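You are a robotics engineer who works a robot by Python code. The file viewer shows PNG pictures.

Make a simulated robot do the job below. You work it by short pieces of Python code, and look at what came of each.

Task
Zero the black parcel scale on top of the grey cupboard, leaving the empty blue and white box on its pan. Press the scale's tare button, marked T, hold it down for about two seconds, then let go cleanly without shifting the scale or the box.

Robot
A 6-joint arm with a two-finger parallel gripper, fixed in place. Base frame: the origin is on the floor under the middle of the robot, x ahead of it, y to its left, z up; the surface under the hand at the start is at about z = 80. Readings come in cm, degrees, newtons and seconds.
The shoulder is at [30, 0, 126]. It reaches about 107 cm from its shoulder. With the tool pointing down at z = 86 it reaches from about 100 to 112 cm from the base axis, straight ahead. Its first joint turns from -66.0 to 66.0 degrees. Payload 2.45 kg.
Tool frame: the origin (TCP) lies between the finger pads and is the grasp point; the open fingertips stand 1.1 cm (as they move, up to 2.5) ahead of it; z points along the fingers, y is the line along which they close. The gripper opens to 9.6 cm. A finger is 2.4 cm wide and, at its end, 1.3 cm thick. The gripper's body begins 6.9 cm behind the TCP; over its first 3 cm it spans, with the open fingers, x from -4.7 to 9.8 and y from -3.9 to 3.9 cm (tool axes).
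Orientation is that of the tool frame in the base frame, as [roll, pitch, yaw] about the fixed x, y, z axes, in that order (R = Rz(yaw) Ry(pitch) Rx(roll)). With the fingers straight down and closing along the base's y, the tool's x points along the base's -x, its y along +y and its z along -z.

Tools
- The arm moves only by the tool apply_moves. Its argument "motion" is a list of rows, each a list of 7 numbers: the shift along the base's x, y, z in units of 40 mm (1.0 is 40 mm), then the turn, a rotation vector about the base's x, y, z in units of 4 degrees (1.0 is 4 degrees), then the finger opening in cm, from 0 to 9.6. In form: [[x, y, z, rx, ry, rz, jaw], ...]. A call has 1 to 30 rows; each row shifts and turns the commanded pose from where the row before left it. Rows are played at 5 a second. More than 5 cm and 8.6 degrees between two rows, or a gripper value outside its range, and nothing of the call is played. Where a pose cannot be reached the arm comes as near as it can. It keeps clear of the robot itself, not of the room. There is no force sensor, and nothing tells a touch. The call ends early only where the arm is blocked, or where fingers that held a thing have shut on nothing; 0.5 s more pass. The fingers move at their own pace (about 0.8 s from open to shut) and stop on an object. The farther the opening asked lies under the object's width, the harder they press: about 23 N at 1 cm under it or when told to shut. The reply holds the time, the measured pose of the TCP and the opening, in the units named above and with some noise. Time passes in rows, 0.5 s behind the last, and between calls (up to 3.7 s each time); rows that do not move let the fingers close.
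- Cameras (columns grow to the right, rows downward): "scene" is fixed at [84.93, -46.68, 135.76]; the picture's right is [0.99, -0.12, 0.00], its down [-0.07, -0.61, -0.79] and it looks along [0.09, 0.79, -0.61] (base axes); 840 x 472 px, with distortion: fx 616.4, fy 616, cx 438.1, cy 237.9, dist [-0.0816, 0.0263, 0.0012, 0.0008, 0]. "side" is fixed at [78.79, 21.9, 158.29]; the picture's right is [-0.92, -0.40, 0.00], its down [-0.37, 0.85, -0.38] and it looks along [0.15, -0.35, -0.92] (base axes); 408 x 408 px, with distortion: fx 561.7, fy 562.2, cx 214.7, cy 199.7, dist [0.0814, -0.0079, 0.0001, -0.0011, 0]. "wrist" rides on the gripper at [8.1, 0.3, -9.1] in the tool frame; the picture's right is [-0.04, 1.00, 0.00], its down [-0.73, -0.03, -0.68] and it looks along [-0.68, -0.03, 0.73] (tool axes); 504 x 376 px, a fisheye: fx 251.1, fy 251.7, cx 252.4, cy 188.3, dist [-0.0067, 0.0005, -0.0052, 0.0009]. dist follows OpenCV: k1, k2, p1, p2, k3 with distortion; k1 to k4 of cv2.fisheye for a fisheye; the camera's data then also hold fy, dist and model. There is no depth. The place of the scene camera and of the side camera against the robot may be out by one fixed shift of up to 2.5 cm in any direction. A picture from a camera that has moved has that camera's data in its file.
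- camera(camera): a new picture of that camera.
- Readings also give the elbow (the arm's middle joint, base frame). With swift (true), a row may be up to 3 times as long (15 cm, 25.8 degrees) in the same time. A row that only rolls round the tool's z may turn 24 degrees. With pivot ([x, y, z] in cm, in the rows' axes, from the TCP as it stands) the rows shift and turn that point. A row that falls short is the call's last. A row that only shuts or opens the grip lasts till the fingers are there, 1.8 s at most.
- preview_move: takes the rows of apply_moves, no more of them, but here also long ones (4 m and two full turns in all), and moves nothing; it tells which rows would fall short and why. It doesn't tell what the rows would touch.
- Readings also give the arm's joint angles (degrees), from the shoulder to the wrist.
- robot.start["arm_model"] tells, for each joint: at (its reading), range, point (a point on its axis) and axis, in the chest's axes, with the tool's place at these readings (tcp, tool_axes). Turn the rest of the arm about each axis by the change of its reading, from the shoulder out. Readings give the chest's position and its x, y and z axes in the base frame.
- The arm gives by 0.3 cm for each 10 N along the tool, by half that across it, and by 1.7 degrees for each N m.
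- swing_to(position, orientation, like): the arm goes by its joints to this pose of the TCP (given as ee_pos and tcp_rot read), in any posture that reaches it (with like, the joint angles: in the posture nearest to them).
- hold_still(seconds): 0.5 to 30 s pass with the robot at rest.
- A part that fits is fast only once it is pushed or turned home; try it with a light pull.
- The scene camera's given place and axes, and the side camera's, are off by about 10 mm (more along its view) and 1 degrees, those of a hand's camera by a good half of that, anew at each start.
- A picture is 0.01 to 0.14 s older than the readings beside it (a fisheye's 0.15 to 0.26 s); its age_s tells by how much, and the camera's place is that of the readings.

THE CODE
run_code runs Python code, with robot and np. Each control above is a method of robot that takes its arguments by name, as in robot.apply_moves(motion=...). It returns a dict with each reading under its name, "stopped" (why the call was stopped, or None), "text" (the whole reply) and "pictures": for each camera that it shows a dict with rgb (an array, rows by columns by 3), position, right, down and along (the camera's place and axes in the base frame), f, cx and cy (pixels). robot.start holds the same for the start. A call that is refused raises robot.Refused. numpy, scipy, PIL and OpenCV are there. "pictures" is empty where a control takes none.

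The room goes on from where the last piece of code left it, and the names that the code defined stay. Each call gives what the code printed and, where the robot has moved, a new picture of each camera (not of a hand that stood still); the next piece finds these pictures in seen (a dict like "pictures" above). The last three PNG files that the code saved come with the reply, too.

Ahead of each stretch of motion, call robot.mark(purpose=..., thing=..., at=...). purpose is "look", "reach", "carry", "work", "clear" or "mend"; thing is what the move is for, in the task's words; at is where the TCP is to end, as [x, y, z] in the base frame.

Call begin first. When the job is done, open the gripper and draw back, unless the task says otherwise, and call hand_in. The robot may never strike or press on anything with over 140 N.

Request:
begin()

```text
The code runs in /workdir/runs/start0.
t: 0.0
ee_pos: [102.35, -0.35, 88.21]
tcp_rot: [179.9, -0.1, 180.0]
opening: 9.61
joint angles: [0.3, 45.5, 0.0, 69.4, 0.0, -115.0, -0.3]
elbow: [64.53, -0.1, 97.49]
chest position: [30.38, 0.07, 125.93]
chest axes: [[1.0, -0.0001, -0.0021], [0.0001, 1.0, -0.0001], [0.0021, 0.0001, 1.0]]
at 0 s; pictures: scene, wrist, side
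```

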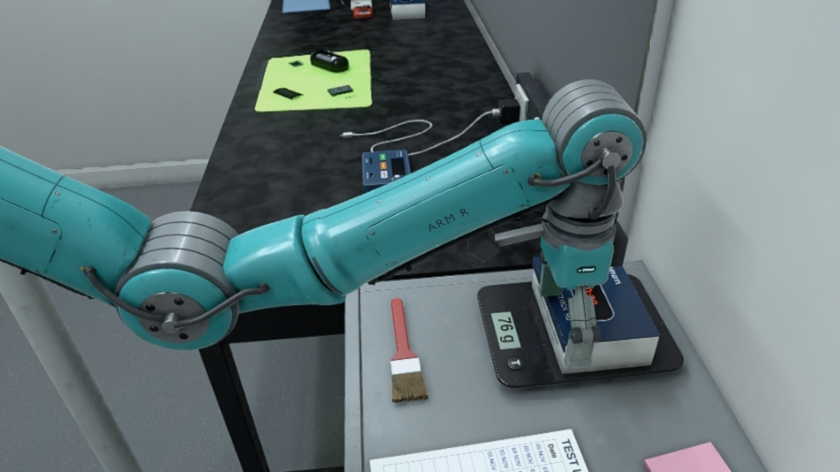

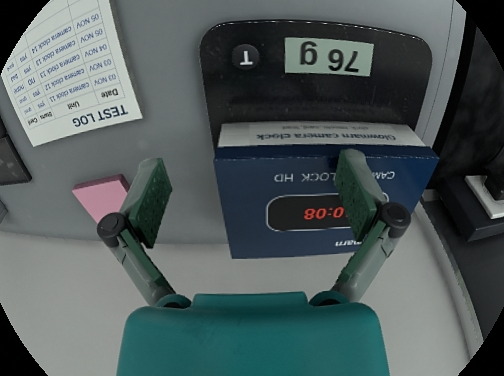

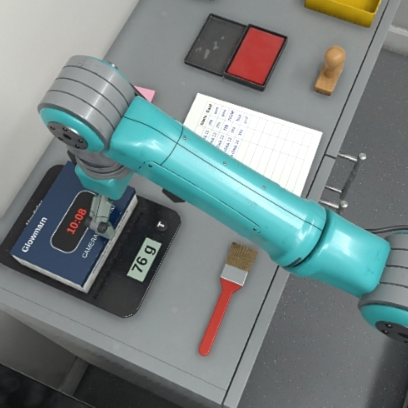

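```python
import cv2
from PIL import Image
S=robot.start
print({k:v for k,v in S.items() if k not in('pictures',)})
P=S['pictures']
for k,p in P.items():
    print(k,{a:b for a,b in p.items() if a!='rgb'})
def crop(p,box,s,name):
    im=Image.fromarray(p['rgb']).crop(box)
    im=im.resize((im.width*s,im.height*s),Image.BICUBIC); im.save(name)
crop(P['scene'],(460,230,700,410),5,'a.png')
crop(P['wrist'],(180,0,460,200),4,'b.png')
crop(P['side'],(0,140,200,330),5,'c.png')
```

```text
{'stopped': None, 'text': 't: 0.0\nee_pos: [102.35, -0.35, 88.21]\ntcp_rot: [179.9, -0.1, 180.0]\nopening: 9.61\njoint angles: [0.3, 45.5, 0.0, 69.4, 0.0, -115.0, -0.3]\nelbow: [64.53, -0.1, 97.49]\nchest position: [30.38, 0.07, 125.93]\nchest axes: [[1.0, -0.0001, -0.0021], [0.0001, 1.0, -0.0001], [0.0021, 0.0001, 1.0]]', 't': 0.0, 'ee_pos': [102.35, -0.35, 88.21], 'tcp_rot': [179.9, -0.1, 180.0], 'opening': 9.61, 'joint angles': [0.3, 45.5, 0.0, 69.4, 0.0, -115.0, -0.3], 'elbow': [64.53, -0.1, 97.49], 'chest position': [30.38, 0.07, 125.93], 'chest axes': [[1.0, -0.0001, -0.0021], [0.0001, 1.0, -0.0001], [0.0021, 0.0001, 1.0]], 'arm_model': {'at': [0.31, 45.52, 0.0, 69.43, -0.02, -114.99, -0.3], 'range': [[-64.0, 64.0], [-84.0, 124.0], [0.0, 0.0], [2.0, 147.0], [-164.0, 164.0], [-115.0, 115.0], [-172.0, 172.0]], 'point': [[-0.28, -0.01, 10.1], [-0.26, -0.01, 0.1], [9.29, -0.06, -9.24], [34.44, -0.2, -28.1], [47.62, -0.27, -26.46], [71.94, -0.4, -15.09], [71.95, -0.4, -22.09]], 'axis': [[0.0021, 0.0001, -1.0], [-0.0054, -1.0, -0.0001], [0.0, 0.0, 0.0], [-0.0054, -1.0, -0.0001], [0.9058, -0.0049, 0.4236], [-0.0056, -1.0, 0.0002], [0.0012, -0.0002, -1.0]], 'slides': [False, False, False, False, False, False, False], 'tcp': [71.97, -0.41, -37.25], 'tool_axes': [[-1.0, 0.0004, -0.0012], [0.0004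, 1.0, -0.0002], [0.0012, -0.0002, -1.0]]}}
scene {'position': array([ 84.93, -46.68, 135.76]), 'right': array([ 0.993 , -0.1183,  0.    ]), 'down': array([-0.0724, -0.6082, -0.7905]), 'along': array([ 0.0935,  0.785 , -0.6125]), 'f': 616.4, 'cx': 438.1, 'cy': 237.9, 'fy': 616.0, 'dist': array([-0.0816,  0.0263,  0.0012,  0.0008,  0.    ]), 'model': 'radial', 'age_s': 0.085}
wrist {'position': array([ 9.414e+01, -6.000e-02,  9.727e+01]), 'right': array([ 0.04  ,  0.9992, -0.0011]), 'down': array([ 0.7355, -0.0289,  0.6768]), 'along': array([ 0.6763, -0.0279, -0.7361]), 'f': 251.1, 'cx': 252.4, 'cy': 188.3, 'fy': 251.7, 'dist': array([-0.0067,  0.0005, -0.0052,  0.0009]), 'model': 'fisheye', 'age_s': 0.248}
side {'position': array([ 78.79,  21.9 , 158.29]), 'right': array([-0.9164, -0.4004,  0.    ]), 'down': array([-0.3698,  0.8463, -0.3834]), 'along': array([ 0.1535, -0.3513, -0.9236]), 'f': 561.7, 'cx': 214.7, 'cy': 199.7, 'fy': 562.2, 'dist': array([ 0.0814, -0.0079,  0.0001, -0.0011,  0.    ]), 'model': 'radial', 'age_s': 0.098}
at 0 s; pictures: a.png, b.png, c.png
```

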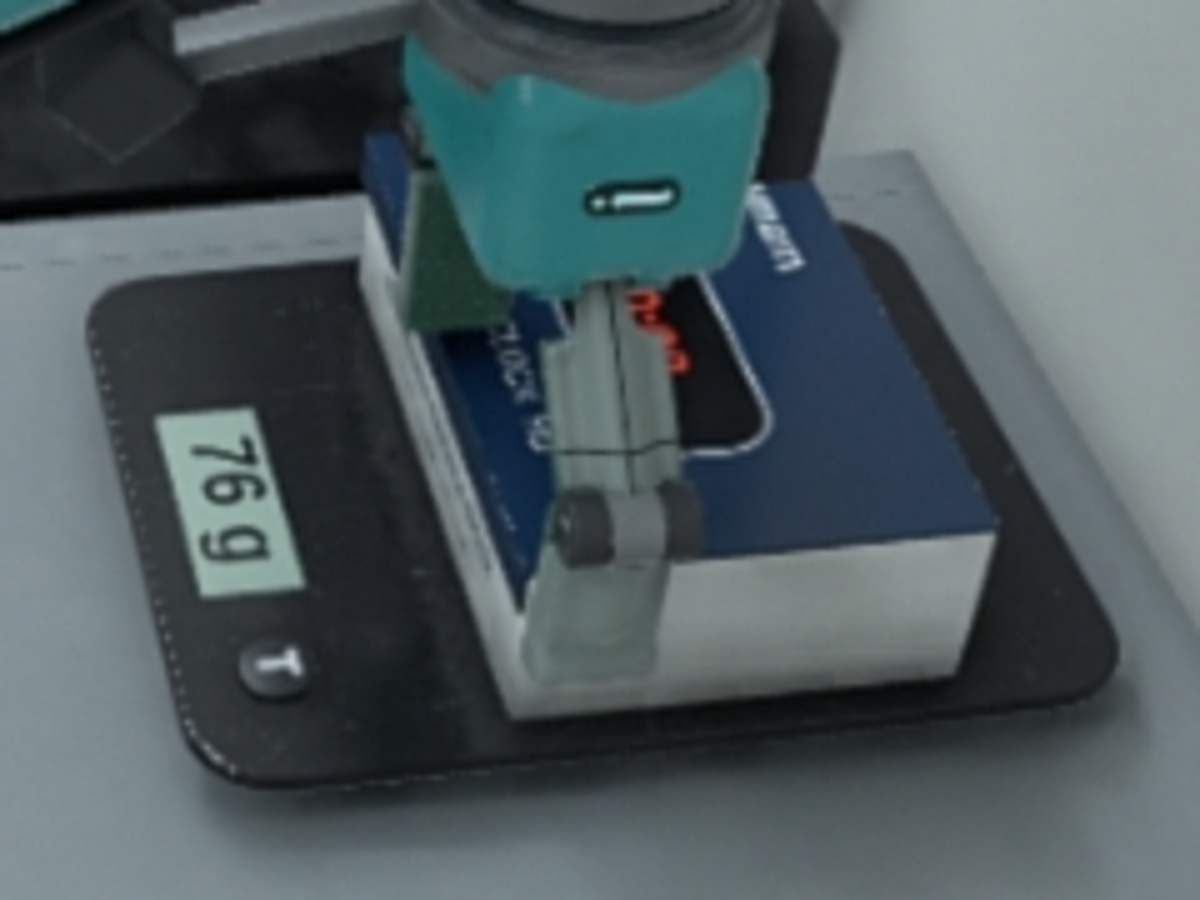

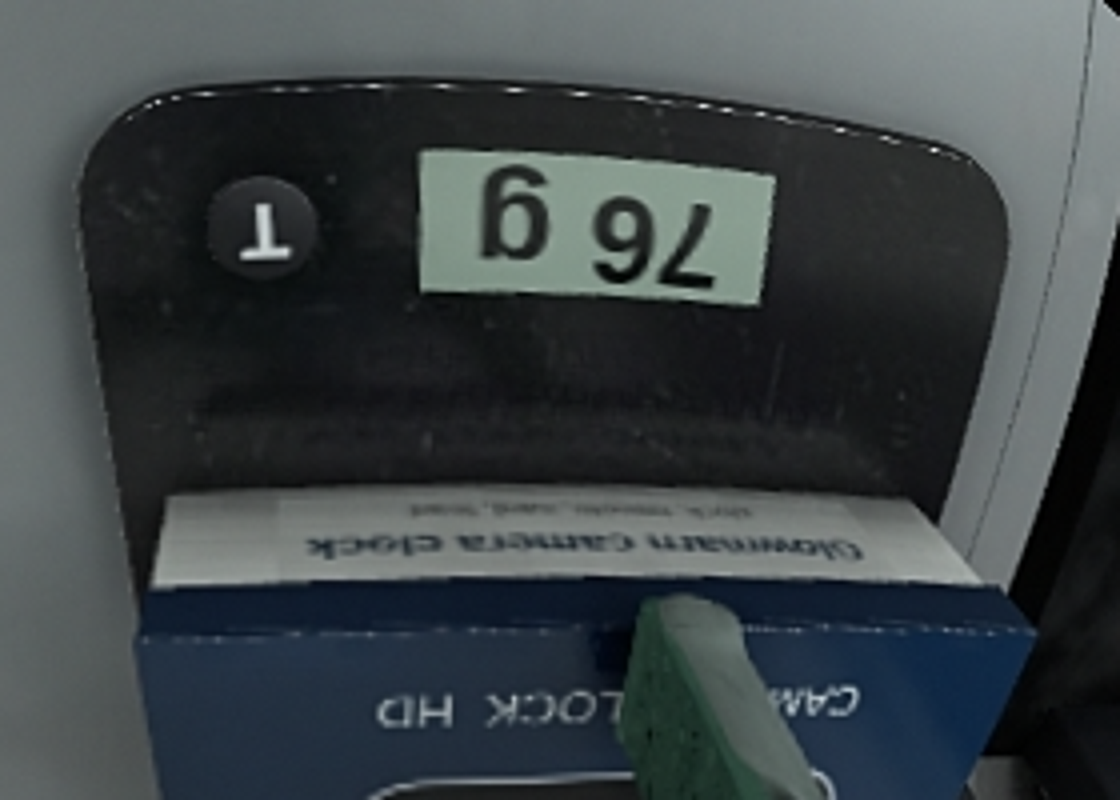

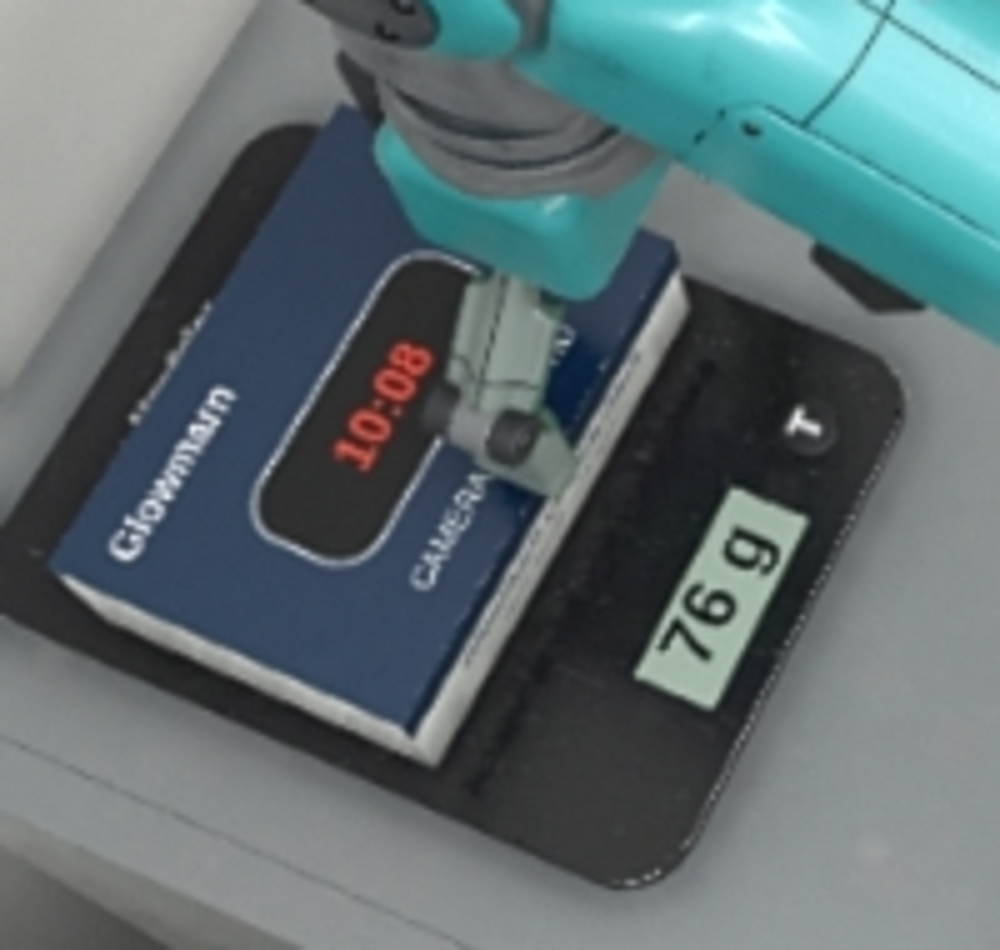

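```python
from scipy.spatial.transform import Rotation as Rot
from scipy.optimize import least_squares
def K(p): return np.array([[p['f'],0,p['cx']],[0,p['fy'],p['cy']],[0,0,1.]])
def Rm(p): return np.array([p['right'],p['down'],p['along']])
def ray(p,uv):
    a=np.array(uv,float).reshape(1,1,2)
    n=(cv2.fisheye.undistortPoints(a,K(p),p['dist']) if p['model']=='fisheye' else cv2.undistortPoints(a,K(p),p['dist'])).ravel()
    d=Rm(p).T@np.array([n[0],n[1],1]); return d/np.linalg.norm(d)
def proj(p,X):
    c=(np.atleast_2d(X)-p['position'])@Rm(p).T
    if p['model']=='fisheye': u,_=cv2.fisheye.projectPoints(c.reshape(-1,1,3),np.zeros(3),np.zeros(3),K(p),p['dist'])
    else: u,_=cv2.projectPoints(c.reshape(-1,1,3),np.zeros(3),np.zeros(3),K(p),p['dist'])
    return u.reshape(-1,2)
def tri(obs):
    A=np.zeros((3,3));b=np.zeros(3)
    for p,uv in obs:
        d=ray(p,uv);M=np.eye(3)-np.outer(d,d);A+=M;b+=M@p['position']
    X=np.linalg.solve(A,b)
    return X,[np.round(np.linalg.norm(np.cross(X-p['position'],ray(p,uv))),2) for p,uv in obs]
def un(uv,o,s): return (o[0]+(uv[0]+.5)/s-.5,o[1]+(uv[1]+.5)/s-.5)
sc=lambda *uv:un(uv,(460,230),5); wr=lambda *uv:un(uv,(180,0),4); sd=lambda *uv:un(uv,(0,140),5)
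pts={'T':dict(scene=sc(276,665),wrist=wr(263,229),side=sd(806,424)),
'd_near_r':dict(scene=sc(201,598),wrist=wr(419,151),side=sd(809,518)),
'd_far_r':dict(scene=sc(306,588),wrist=wr(421,292),side=sd(732,487)),
'd_near_l':dict(scene=sc(155,415),wrist=wr(776,176),side=sd(712,710)),
'd_far_l':dict(scene=sc(254,406),wrist=wr(759,305),side=sd(635,677)),
'box_b_nr':dict(scene=sc(512,718),wrist=wr(168,496),side=sd(690,308)),
'box_b_nl':dict(scene=sc(358,270),wrist=wr(908,498),side=sd(434,768)),
'box_t_nl':dict(scene=sc(366,135),wrist=wr(1036,630),side=sd(410,730)),
'box_t_nr':dict(wrist=wr(136,638),side=sd(672,240)),
'box_t_fr':dict(scene=sc(998,520),wrist=(232,259),side=sd(342,102)),
'box_t_fl':dict(scene=sc(810,180),side=sd(48,567)),
}
for k,o in pts.items():
    X,e=tri([(P[c],uv) for c,uv in o.items()]); print(k,X.round(2),e)
    if len(o)==3:
        print('     ',[ (a,b,tri([(P[a],o[a]),(P[b],o[b])])[0].round(2)) for a,b in (('scene','side'),('scene','wrist'),('side','wrist'))])
crop(P['wrist'],(80,130,440,330),4,'b.png')
```

```text
T [98.17 -0.81 80.75] [np.float64(1.15), np.float64(0.37), np.float64(0.8)]
      [('scene', 'side', array([98.33, -0.9 , 80.83])), ('scene', 'wrist', array([98.6 , -0.72, 80.69])), ('side', 'wrist', array([97.45, -0.67, 81.33]))]
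d_near_r [96.9   1.7  80.53] [np.float64(1.16), np.float64(0.38), np.float64(0.82)]
      [('scene', 'side', array([97.07,  1.6 , 80.52])), ('scene', 'wrist', array([97.32,  1.79, 80.52])), ('side', 'wrist', array([96.27,  1.78, 80.79]))]
d_far_r [99.44  1.74 80.41] [np.float64(1.2), np.float64(0.39), np.float64(0.86)]
      [('scene', 'side', array([99.59,  1.61, 80.5 ])), ('scene', 'wrist', array([99.99,  2.01, 80.04])), ('side', 'wrist', array([98.6 ,  1.85, 81.22]))]
d_near_l [96.89  7.87 80.63] [np.float64(1.21), np.float64(0.45), np.float64(0.79)]
      [('scene', 'side', array([97.12,  7.8 , 80.5 ])), ('scene', 'wrist', array([97.26,  7.83, 80.8 ])), ('side', 'wrist', array([96.25,  7.93, 80.8 ]))]
d_far_l [99.38  7.91 80.54] [np.float64(1.27), np.float64(0.48), np.float64(0.84)]
      [('scene', 'side', array([99.61,  7.79, 80.49])), ('scene', 'wrist', array([100.09,   8.69,  79.59])), ('side', 'wrist', array([98.63,  7.92, 80.89]))]
box_b_nr [103.22  -2.88  80.4 ] [np.float64(1.21), np.float64(0.28), np.float64(0.97)]
      [('scene', 'side', array([103.28,  -2.97,  80.6 ])), ('scene', 'wrist', array([103.86,  -2.74,  80.13])), ('side', 'wrist', array([101.6 ,  -2.26,  82.75]))]
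box_b_nl [103.24  12.44  80.55] [np.float64(1.23), np.float64(0.49), np.float64(0.77)]
      [('scene', 'side', array([103.45,  12.33,  80.64])), ('scene', 'wrist', array([105.05,  15.46,  77.35])), ('side', 'wrist', array([102.51,  12.38,  80.72]))]
box_t_nl [102.93  12.39  85.43] [np.float64(1.24), np.float64(0.45), np.float64(0.87)]
      [('scene', 'side', array([103.14,  12.25,  85.35])), ('scene', 'wrist', array([105.98,  17.84,  80.75])), ('side', 'wrist', array([102.12,  12.32,  85.73]))]
box_t_nr [101.63  -2.41  86.84] [np.float64(0.04), np.float64(0.04)]
box_t_fr [113.77  -2.96  85.5 ] [np.float64(1.15), np.float64(0.31), np.float64(1.03)]
      [('scene', 'side', array([113.67,  -3.16,  85.83])), ('scene', 'wrist', array([114.97,  -2.64,  85.03])), ('side', 'wrist', array([112.27,  -2.62,  86.26]))]
box_t_fl [115.3   11.74  82.95] [np.float64(1.06), np.float64(1.06)]
at 0 s; pictures: b.png
```

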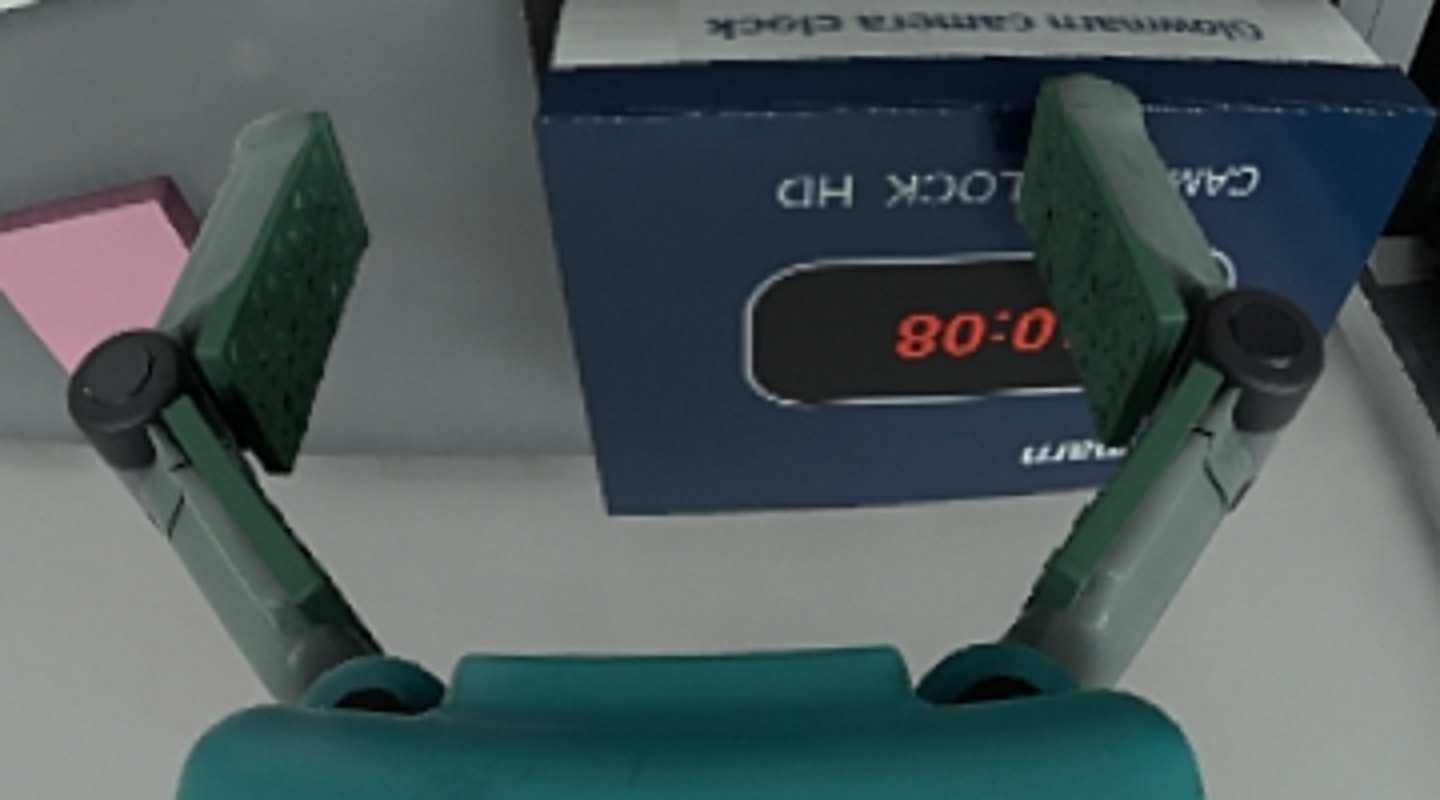

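```python
def avg(cam,n=6):
    L=[robot.camera(camera=cam) for i in range(n)]
    p=dict(L[-1]['pictures'][cam]); p['rgb']=np.mean([l['pictures'][cam]['rgb'].astype(float) for l in L],0).round().astype(np.uint8)
    return p,L
A0={}
for c in ('scene','side','wrist'):
    A0[c],L=avg(c)
print(L[-1]['text']); print([l['pictures']['wrist']['position'] for l in L])
def cropg(p,box,s,name,g=0.7):
    a=(255*(p['rgb']/255.)**g).astype(np.uint8)
    im=Image.fromarray(a).crop(box); im.resize((im.width*s,im.height*s),Image.BICUBIC).save(name)
cropg(A0['scene'],(485,255,615,385),8,'a.png')
cropg(A0['side'],(70,185,180,295),9,'c.png')
cropg(A0['wrist'],(220,25,300,85),12,'b.png')
for dz,lean in ((-2,0),(-5,0),(-2,-3),(-5,-3),(0,-4)):
    r=robot.preview_move(motion=[[(97.9-102.35)/4,-0.1,dz/4,0,lean/4,0,0]])
    print(dz,lean,r['text'])
```

```text
taken
[array([ 9.414e+01, -6.000e-02,  9.727e+01]), array([ 9.414e+01, -6.000e-02,  9.727e+01]), array([ 9.414e+01, -6.000e-02,  9.727e+01]), array([ 9.414e+01, -6.000e-02,  9.727e+01]), array([ 9.414e+01, -6.000e-02,  9.727e+01]), array([ 9.414e+01, -6.000e-02,  9.727e+01])]
-2 0 would fall short: row 1 (row 1: joint 5 at its end (1 is at the shoulder); short by 3.8 cm and 0.0 degrees; no clear posture reaches the last pose from here; it does with the tool turned by [11.0, -11.0, 0.0] degrees about the base axes)
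-5 0 every row is in reach
-2 -3 would fall short: row 1 (row 1: joint 5 at its end (1 is at the shoulder); short by 2.5 cm and 1.0 degrees; no clear posture reaches the last pose from here; it does with the tool turned by [-15.0, 0.0, -1.0] degrees about the base axes)
-5 -3 every row is in reach
0 -4 would fall short: row 1 (row 1: joint 5 at its end (1 is at the shoulder); short by 3.9 cm and 3.0 degrees; no clear posture reaches the last pose from here; it does with the tool turned by [11.0, -11.0, 1.0] degrees about the base axes)
at 0 s; pictures: scene, wrist, side, a.png, c.png, b.png
```

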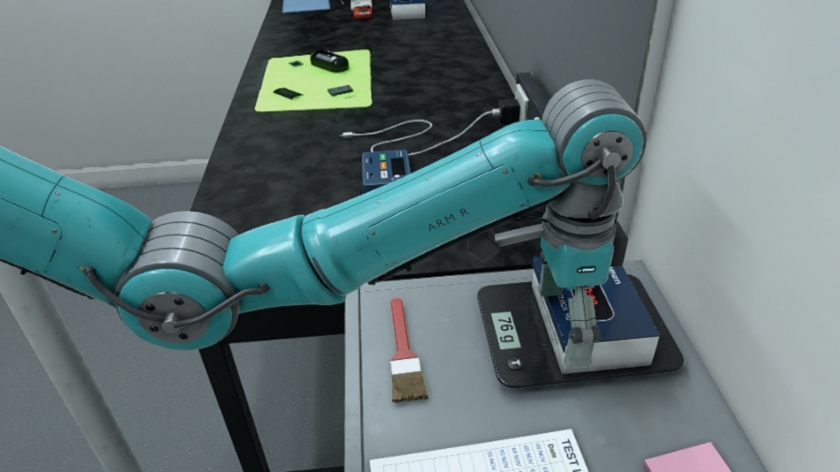

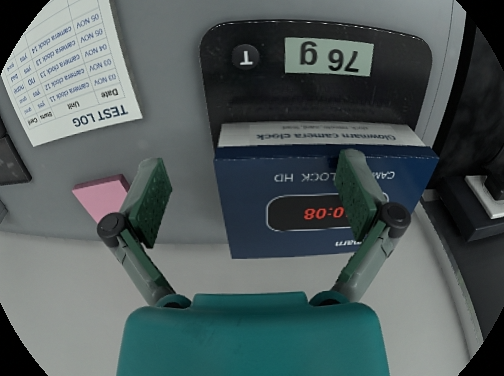

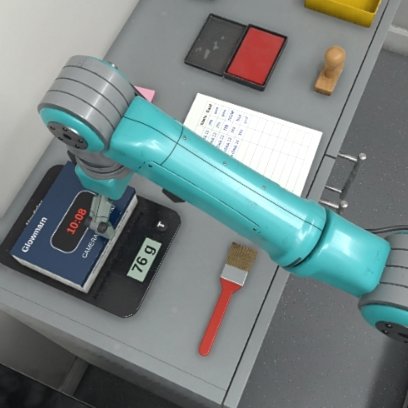

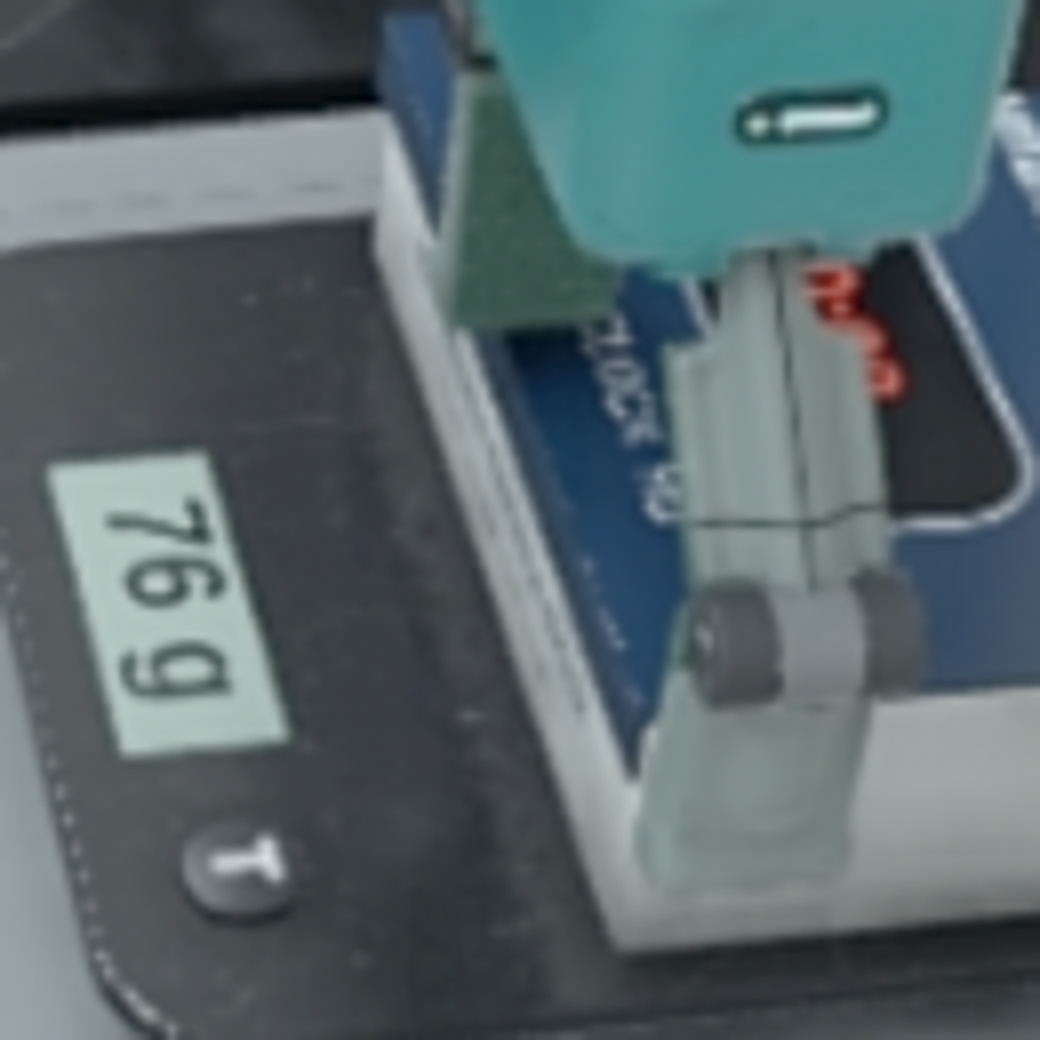

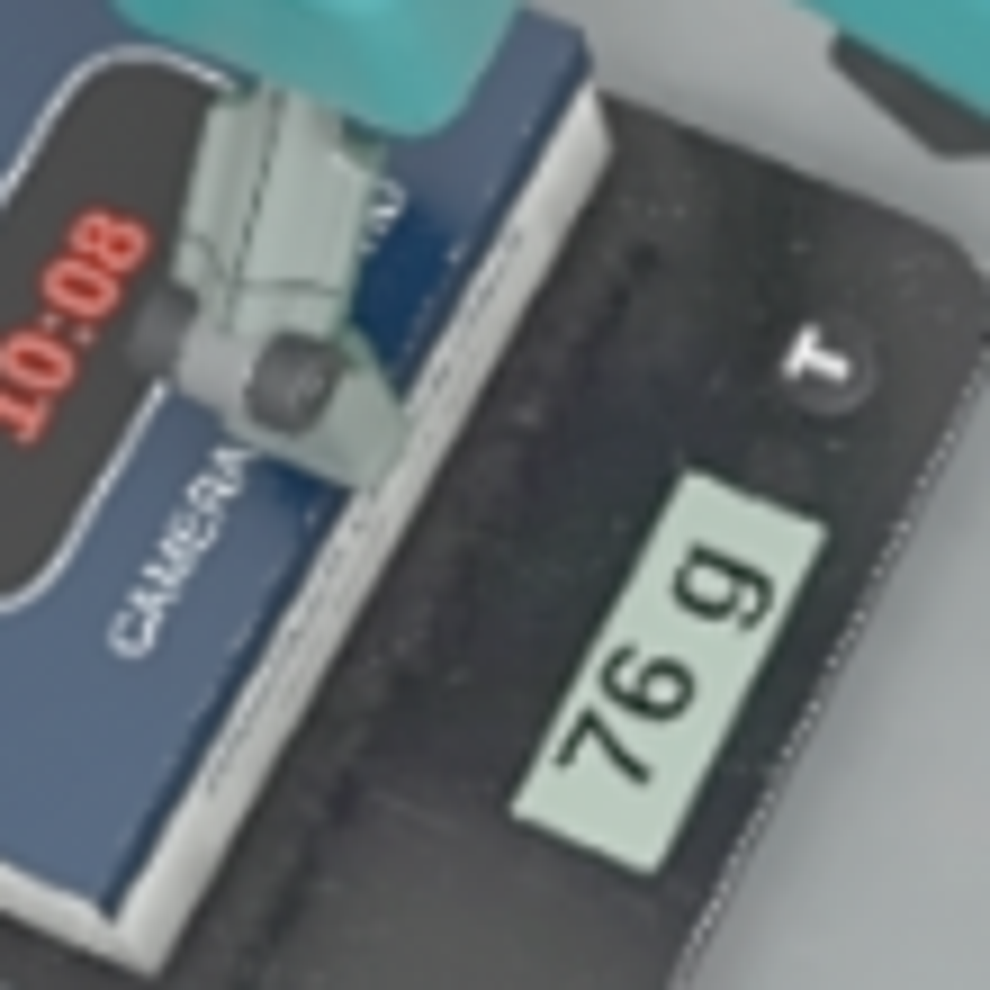

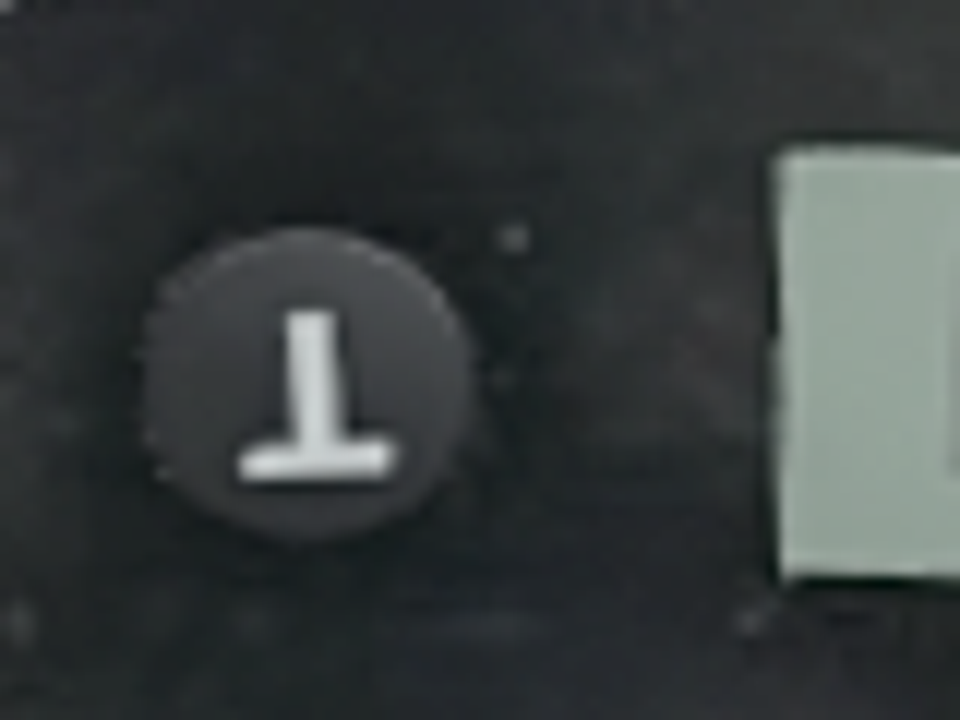

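```python
sc2=lambda *uv:un(uv,(485,255),8); sd2=lambda *uv:un(uv,(70,185),9); wr2=lambda *uv:un(uv,(220,25),12); wr3=lambda *uv:un(uv,(80,130),4)
def pose(r): return np.array(r['ee_pos']),Rot.from_euler('xyz',r['tcp_rot'],degrees=True).as_matrix()
poses=[pose(S)]
WC=[P['wrist']]
def tcent(p,uv,r):
    g=p['rgb'].astype(float).mean(2); u0,v0=int(round(uv[0])),int(round(uv[1]))
    w=g[v0-r:v0+r+1,u0-r:u0+r+1]; w=np.clip(w-(np.median(w)+0.25*(w.max()-np.median(w))),0,None)
    vv,uu=np.mgrid[v0-r:v0+r+1,u0-r:u0+r+1]; return ((w*uu).sum()/w.sum(),(w*vv).sum()/w.sum())
pts['T']=dict(scene=tcent(A0['scene'],sc(276,665),6),wrist=tcent(A0['wrist'],wr(263,229),11),side=tcent(A0['side'],sd(806,424),6))
print(pts['T'])
pts['box_t_nl']['scene']=sc2(385,18); pts['box_t_nl']['side']=sd2(108,915)
pts.pop('box_t_fl',None)
obs=[(k,c,0,uv) for k,o in pts.items() for c,uv in o.items()]
# tool points: (sx, y, z), x = sx*w
tobs=[((1,-4.8,1.1),'wrist',0,wr3(328,114)),((-1,-4.8,1.1),'wrist',0,wr3(369,240)),((1,4.8,1.1),'wrist',0,wr3(1046,82)),((-1,4.8,1.1),'wrist',0,wr3(1019,208)),
((1,4.8,1.1),'scene',0,sc2(452,330)),((-1,4.8,1.1),'scene',0,sc2(612,318))]
def camadj(c,i,x):
    j=('scene','side','wrist').index(c); dp=x[6*j:6*j+3]; dr=Rot.from_rotvec(np.radians(x[6*j+3:6*j+6])).as_matrix()
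    p=dict(WC[i] if c=='wrist' else P[c]); R=Rm(p)
    p['position']=p['position']+R.T@dp+(0 if c=='wrist' else x[18:21]); R2=dr@R
    p['right'],p['down'],p['along']=R2; return p
def solve(verbose=True):
    names=sorted({o[0] for o in obs})
    X0=[tri([(WC[i] if c=='wrist' else P[c],uv) for k,c,i,uv in obs if k==n])[0] for n in names]
    x0=np.r_[np.zeros(21),1.15,0,np.ravel(X0)]
    def res(x):
        X=dict(zip(names,x[23:].reshape(-1,3))); r=[]
        for k,c,i,uv in obs: r+=list((proj(camadj(c,i,x),X[k])[0]-uv)/(1.0 if k.startswith('box') else 0.4))
        for t,c,i,uv in tobs:
            W=poses[i][0]+poses[i][1]@np.array([t[0]*x[21],t[1],t[2]+x[22]]); r+=list((proj(camadj(c,i,x),W)[0]-uv)/1.0)
        r+=list(x[:21]/np.array([.7,.7,1.2,.7,.7,.7]*2+[.4,.4,.6,.45,.45,.45]+[1.2]*3)); r+=[(x[21]-1.15)/.1,x[22]/.08]
        zs=np.array([X[k][2] for k in names if k.startswith('d_')]); r+=list((zs-zs.mean())/.03)
        return np.array(r)
    s=least_squares(res,x0,loss='soft_l1'); C=np.linalg.inv(s.jac.T@s.jac); sg=np.sqrt(np.diag(C))
    print('cost',s.cost,'n',len(s.fun)); print(s.x[:23].round(2))
    for j,n in enumerate(names): print(n,s.x[23+3*j:26+3*j].round(2),sg[23+3*j:26+3*j].round(2))
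    if verbose: print(s.fun[:2*(len(obs)+len(tobs))].round(1))
    return s.x,dict(zip(names,s.x[23:].reshape(-1,3)))
xs,X=solve()
for lean in (-6,-8,-10,-12,-15):
  for z in (86,87.5,89):
    x=97.9-(z-80.8)*np.tan(np.radians(-lean))
    r=robot.preview_move(motion=[[(x-102.35)/4,-0.1,(z-88.21)/4,0,lean/4,0,0]])
    x2=97.9-2.5*np.sin(np.radians(-lean))
    r2=robot.preview_move(motion=[[(x2-102.35)/4,-0.1,(z-88.21)/4,0,lean/4,0,0]])
    print(lean,z,r['text'][:18],'| vertical:',r2['text'][:18])
```

```text
{'scene': (np.float64(515.9192210243928), np.float64(362.07163793531714)), 'wrist': (np.float64(245.7169068914035), np.float64(58.97750770905134)), 'side': (np.float64(160.03780342220455), np.float64(224.25447672105054))}
cost 8.115663172436447 n 97
[-0.41 -0.08  1.06 -0.29  0.78 -0.4  -0.22 -0.25  0.35 -0.27  0.11  0.01
  0.06  0.09 -0.5   0.28 -0.12 -0.68 -0.08  0.46 -0.36  1.15  0.01]
T [97.61 -0.43 81.9 ] [0.07 0.05 0.22]
box_b_nl [102.47  12.5   81.5 ] [0.16 0.22 0.3 ]
box_b_nr [102.33  -2.46  81.63] [0.14 0.08 0.26]
box_t_fr [112.53  -2.52  86.48] [0.25 0.09 0.22]
box_t_nl [102.23  12.51  86.24] [0.15 0.23 0.23]
box_t_nr [102.26  -2.53  86.06] [0.29 0.12 0.44]
d_far_l [98.7   8.08 81.52] [0.09 0.13 0.23]
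d_far_r [98.72  2.04 81.52] [0.08 0.06 0.23]
d_near_l [96.29  8.08 81.52] [0.08 0.13 0.23]
d_near_r [96.3   2.01 81.53] [0.07 0.06 0.23]
[ 0.1  0.1  0.3  0.1  0.5 -0.4  0.8  0.1 -0.  -0.5 -0.3  0.2 -0.1 -0.3
 -0.2 -0.  -0.3  0.1  0.3 -0.1 -0.   0.   0.3  0.2 -1.1  0.  -0.1  0.4
 -0.1 -0.1 -0.4  0.2  0.2  0.1 -0.2 -0.4  0.5  1.   0.7  0.2  0.6  0.1
  0.1 -0.6 -0.  -0.8 -0.7 -0.8 -0.2  0.1 -0.1  0.6 -0.2  0.7  0.1  0.6
  0.   0.3  0.1 -0.2  0.2 -0.7 -0.3  0.1 -0.2  0.8 -0.  -0.3 -0.3 -0.5]
-6 86 every row is in re | vertical: every row is in re
-6 87.5 would fall short:  | vertical: would fall short: 
-6 89 would fall short:  | vertical: would fall short: 
-8 86 every row is in re | vertical: every row is in re
-8 87.5 every row is in re | vertical: every row is in re
-8 89 would fall short:  | vertical: would fall short: 
-10 86 every row is in re | vertical: every row is in re
-10 87.5 every row is in re | vertical: every row is in re
-10 89 would fall short:  | vertical: every row is in re
-12 86 every row is in re | vertical: every row is in re
-12 87.5 every row is in re | vertical: every row is in re
-12 89 every row is in re | vertical: every row is in re
-15 86 every row is in re | vertical: every row is in re
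-15 87.5 every row is in re | vertical: every row is in re
-15 89 every row is in re | vertical: every row is in re
at 0 s; pictures: scene, wrist, side
```

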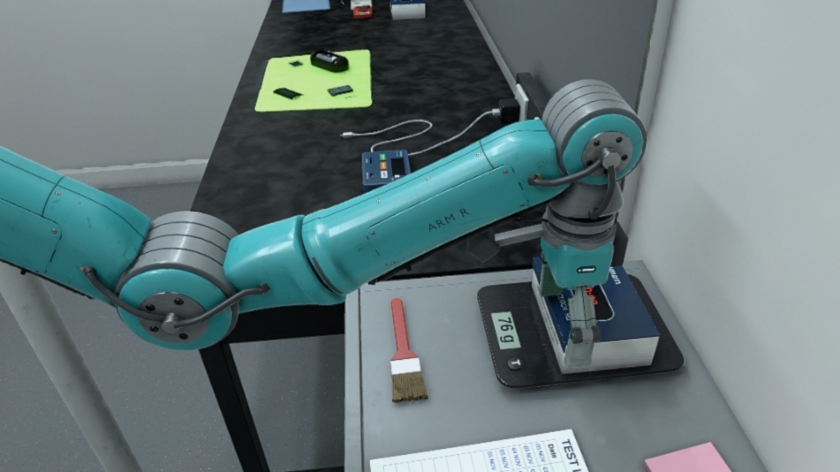

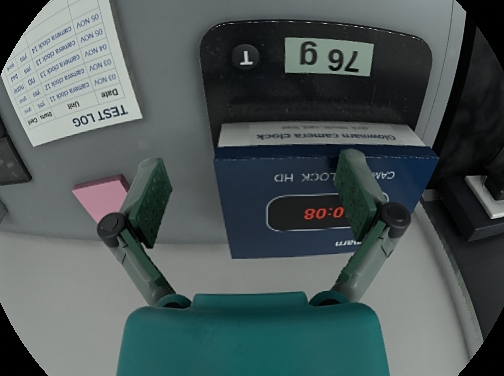

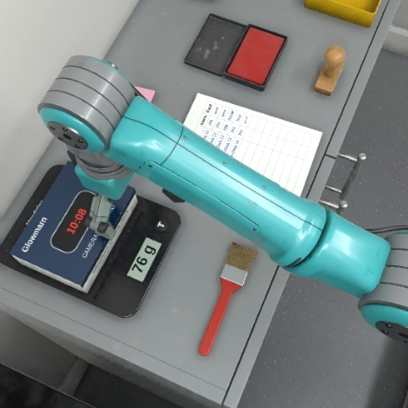

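```python
start=np.array([102.35,-0.35,88.21]); hover=np.array([97.8,-0.43,86.6])
fx=np.array([0,.12,.38,.66,.87,.97,1,1,1]); fr=np.array([0,.2,.5,.77,.93,1,1,1,1]); fz=np.array([0,-.05,-.08,0,.2,.48,.75,.93,1])
jaw=[9.6,9.6,9.6,7,4.5,2,0,0]
d=hover-start
rows=[[d[0]*(fx[i+1]-fx[i])/4,d[1]*(fx[i+1]-fx[i])/4,d[2]*(fz[i+1]-fz[i])/4,0,-10*(fr[i+1]-fr[i])/4,0,jaw[i]] for i in range(8)]
rows=[[float(v) for v in r] for r in rows]
pv=robot.preview_move(motion=rows); print(pv['text'])
if pv['text'].startswith('every'):
    robot.mark(purpose='reach',thing="the scale's tare button, marked T",at=hover.tolist())
    r1=robot.apply_moves(motion=rows); print(r1['text'])
```

```text
every row is in reach
t: 2.6
ee_pos: [97.7, -0.41, 86.81]
tcp_rot: [-179.9, 9.9, -179.9]
opening: 0.02
joint angles: [0.3, 33.8, 0.0, 88.4, -0.1, -112.3, -0.3]
elbow: [58.16, -0.19, 91.24]
joints allow a turn about the tool's z of: [170.0, -170.0]
chest position: [30.37, 0.08, 125.93]
chest axes: [[1.0, 0.0, -0.002], [0.0, 1.0, -0.0001], [0.002, 0.0001, 1.0]]
at 3 s; pictures: scene, wrist, side
```

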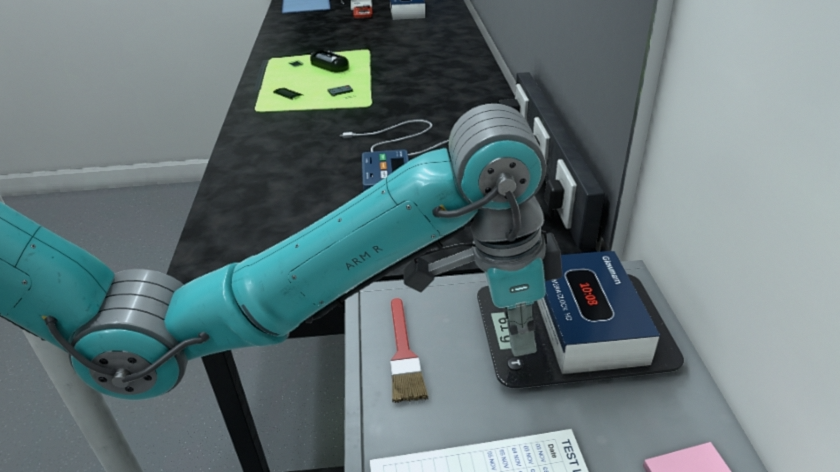

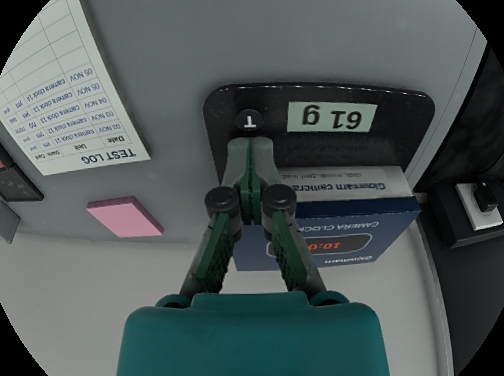

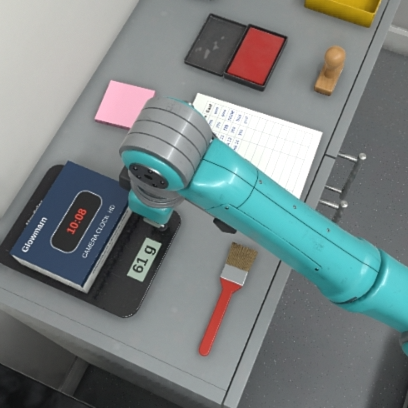

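```python
A1={}
for c in ('scene','side','wrist'):
    A1[c],L=avg(c)
print({k:v for k,v in L[-1].items() if k!='pictures'})
print(r1['pictures'].keys(), A1['wrist']['position'],A1['wrist']['along'])
if 'wrist' in r1['pictures']: print(r1['pictures']['wrist']['position'],r1['pictures']['wrist']['along'])
cropg(A1['scene'],(475,275,585,395),8,'a.png')
cropg(A1['wrist'],(200,80,430,220),6,'b.png')
def dif(a,b,box,s):
    im=Image.fromarray(np.clip(128+2*(a['rgb'].astype(int)-b['rgb'].astype(int)),0,255).astype(np.uint8)).crop(box); return im.resize((im.width*s,im.height*s),Image.BICUBIC)
o=Image.new('RGB',(1320,570)); o.paste(dif(A0['scene'],A1['scene'],(460,230,700,410),3),(0,0)); o.paste(dif(A0['side'],A1['side'],(0,140,200,330),3),(720,0)); o.save('c.png')
```

```text
{'stopped': None, 'text': 'taken', 'taken': ''}
dict_keys([]) [88.37 -0.1  94.4 ] [ 0.7942 -0.0297 -0.6069]
at 3 s; pictures: a.png, b.png, c.png
```

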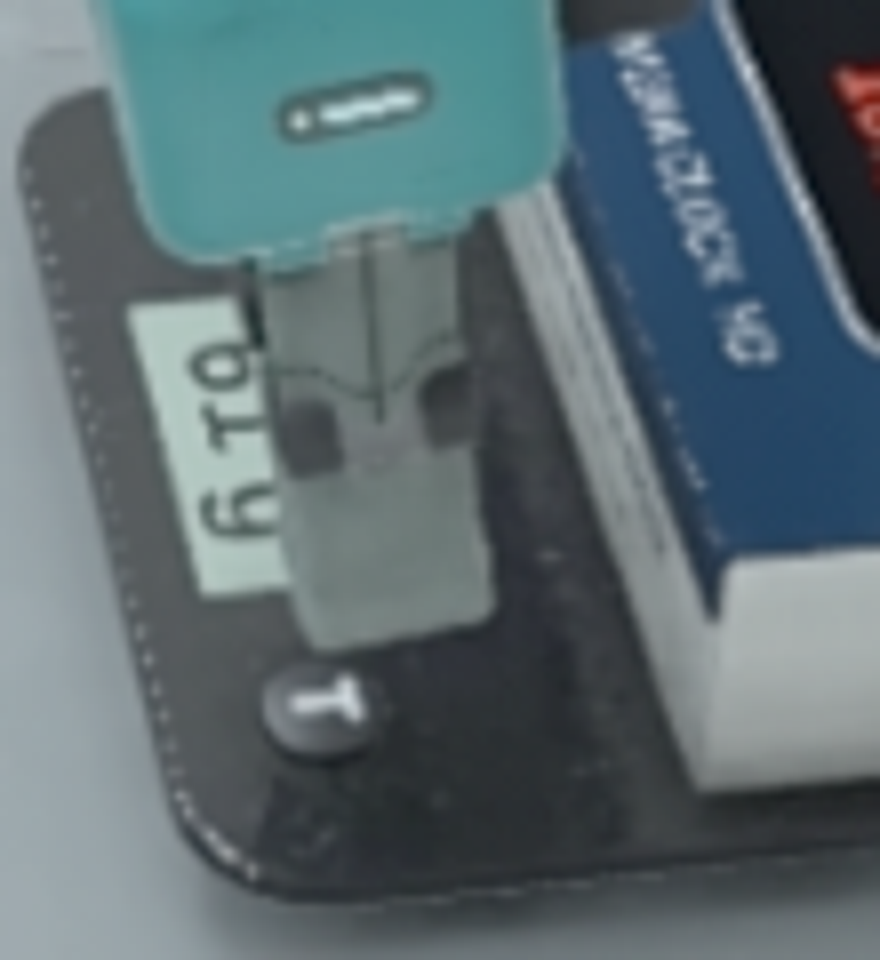

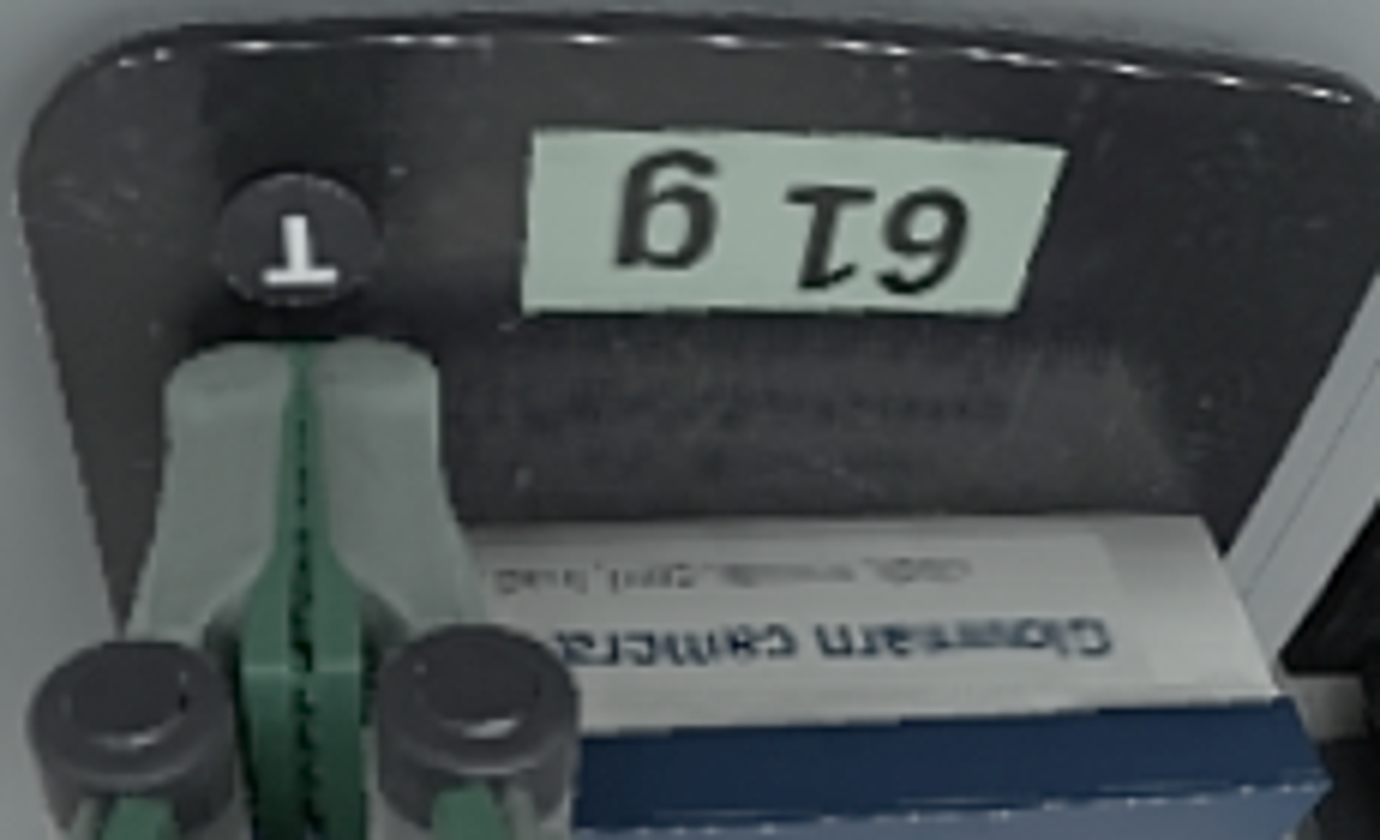

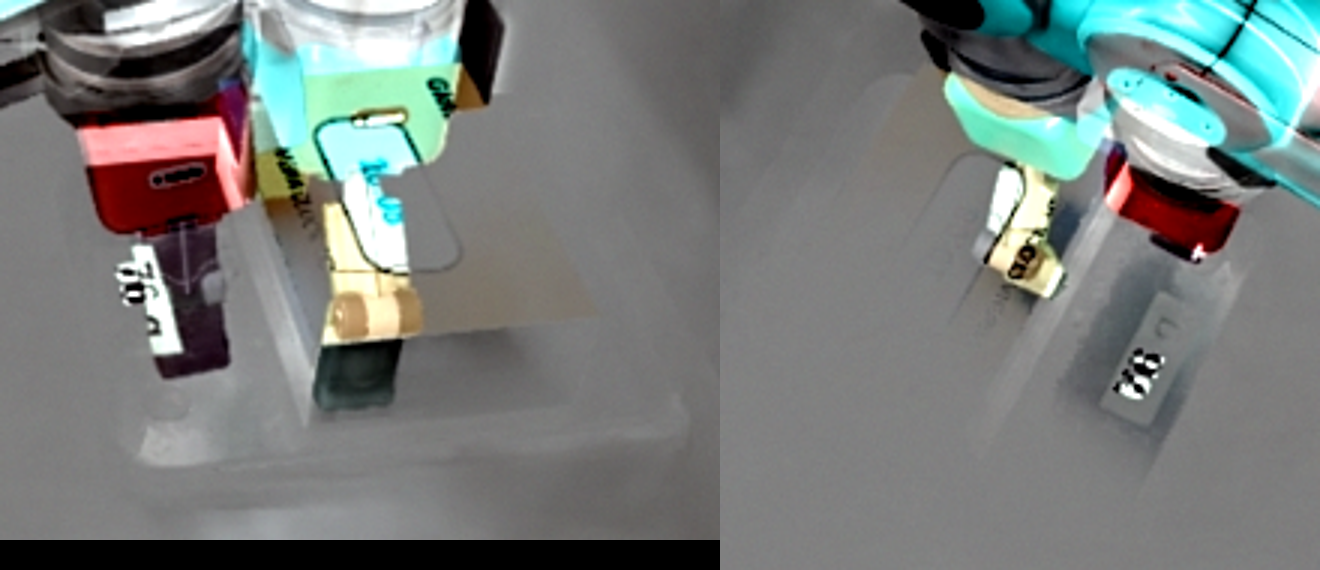

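```python
wr4=lambda *uv:un(uv,(200,80),6); sc3=lambda *uv:un(uv,(475,275),8)
poses=[pose(S),pose(r1)]; WC=[P['wrist'],A1['wrist']]
print('cam in tool',[(poses[i][1].T@(WC[i]['position']-poses[i][0])).round(2) for i in range(2)])
new={'T':tcent(A1['wrist'],wr4(298,250),9),'d_near_r':wr4(535,130),'d_far_r':wr4(522,313),'d_near_l':wr4(1066,150),'d_far_l':wr4(1013,313),'box_b_nl':wr4(1201,517),'box_t_nl':wr4(1331,781)}
obs=[o for o in obs if o[2]==0]+[(k,'wrist',1,uv) for k,uv in new.items()]+[('box_t_nr','scene',1,sc3(727,560))]
xs,X=solve()
w=camadj('wrist',1,xs); s_=camadj('scene',1,xs)
for zt in (2.1,2.3,2.5):
    print(zt,(proj(w,poses[1][0]+poses[1][1]@np.array([1.15,0,zt]))[0]-[200,80]+.5)*6-.5,[((proj(s_,poses[1][0]+poses[1][1]@np.array([sx,-1.0,zt]))[0]-[475,275]+.5)*8-.5).round() for sx in(1.15,-1.15)])
print('low edge',poses[1][0]+poses[1][1]@np.array([1.15,0,2.5]))
def onz(p,uv,z): d=ray(p,uv); return p['position']+d*(z-p['position'][2])/d[2]
print([onz(w,wr4(*uv),X['T'][2]).round(2) for uv in((216,245),(381,245),(298,188),(298,305))])
```

```text
cam in tool [array([ 8.23,  0.31, -9.05]), array([ 7.89,  0.31, -9.08])]
cost 19.303166973150727 n 113
[-0.19 -0.27  3.66 -0.54  1.17 -0.76 -0.13 -0.33  3.31 -0.38  0.01  0.16
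  0.08  0.14 -0.44  0.23 -0.03 -0.37  0.51  0.45 -1.11  1.13 -0.03]
T [97.48 -0.47 82.72] [0.07 0.04 0.09]
box_b_nl [102.02  11.71  82.39] [0.13 0.13 0.17]
box_b_nr [101.96  -2.38  82.43] [0.11 0.07 0.17]
box_t_fr [111.64  -2.41  86.99] [0.17 0.09 0.17]
box_t_nl [101.8   11.77  86.85] [0.12 0.13 0.14]
box_t_nr [101.84  -2.39  86.77] [0.11 0.06 0.16]
d_far_l [98.48  7.55 82.43] [0.08 0.06 0.09]
d_far_r [98.52  1.85 82.43] [0.07 0.05 0.09]
d_near_l [96.21  7.54 82.43] [0.08 0.06 0.09]
d_near_r [96.22  1.85 82.42] [0.07 0.05 0.09]
[ 0.1  0.2 -0.4  0.   0.5 -0.   0.4 -0.4  0.  -0.8 -0.2  0.6 -0.2 -0.9
 -1.2  0.5 -0.3 -0.2  0.1  0.2 -0.2  0.6  0.4 -0.  -1.2  0.  -0.3  1.2
 -0.  -0.4 -0.2  0.1  0.  -0.1 -0.4 -0.3  0.3  1.1  0.6  0.7  0.7 -0.1
 -0.5 -0.7  0.1 -0.2 -0.8 -0.6 -0.1  0.4 -0.1  0.7 -0.1 -0.  -0.3  0.
 -0.3  0.4  0.7  0.1 -0.4  0.5  0.6 -0.8  0.3 -0.4  0.3 -0.5  0.1 -0.2
 -0.3 -0.2 -0.4  0.3 -0.1 -0.8 -0.3 -1.6  0.6  0.3  0.5  0.8  1.7  0.8
  2.   0.3]
2.1 [304.32791806 334.07532912] [array([312., 665.]), array([487., 626.])]
2.3 [304.41352463 322.75584138] [array([314., 675.]), array([489., 636.])]
2.5 [304.49755018 311.71864628] [array([316., 685.]), array([490., 646.])]
low edge [96.99695506 -0.41559037 84.14951197]
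[array([97.27, -1.31, 82.72]), array([97.36,  0.34, 82.72]), array([96.62, -0.45, 82.72]), array([98.1 , -0.53, 82.72])]
at 3 s; pictures: none, as the robot has not moved
```

```python
M=S['arm_model']
def fk(r):
    q=np.array(r['joint angles'])-np.array(M['at']); p=np.array(M['tcp']); R=np.array(M['tool_axes']).T
    for j in range(6,-1,-1):
        a=np.array(M['axis'][j]); 
        if not a.any(): continue
        Q=Rot.from_rotvec(a/np.linalg.norm(a)*np.radians(q[j])).as_matrix(); o=np.array(M['point'][j]); p=o+Q@(p-o); R=Q@R
    C=np.array(r['chest axes']).T
    return np.array(r['chest position'])+C@p, C@R
print(fk(S)[0],fk(r1)[0],fk(r1)[0]-fk(S)[0])
print({k:v for k,v in seen['wrist'].items() if k!='rgb'})
cropg(A0['scene'],(530,225,630,375),8,'a.png')
cropg(A1['scene'],(470,235,570,385),8,'b.png')
cropg(A1['wrist'],(190,95,310,235),9,'c.png')
```

```text
[102.25003645  -0.33120121  88.48408658] [97.69386726 -0.32609218 87.05083835] [-4.55616919  0.00510903 -1.43324823]
{'position': array([88.37, -0.1 , 94.4 ]), 'right': array([0.0403, 0.9992, 0.0037]), 'down': array([ 0.6064, -0.0273,  0.7947]), 'along': array([ 0.7942, -0.0297, -0.6069]), 'f': 251.1, 'cx': 252.4, 'cy': 188.3, 'fy': 251.7, 'dist': array([-0.0067,  0.0005, -0.0052,  0.0009]), 'model': 'fisheye', 'age_s': 0.228}
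at 3 s; pictures: a.png, b.png, c.png
```

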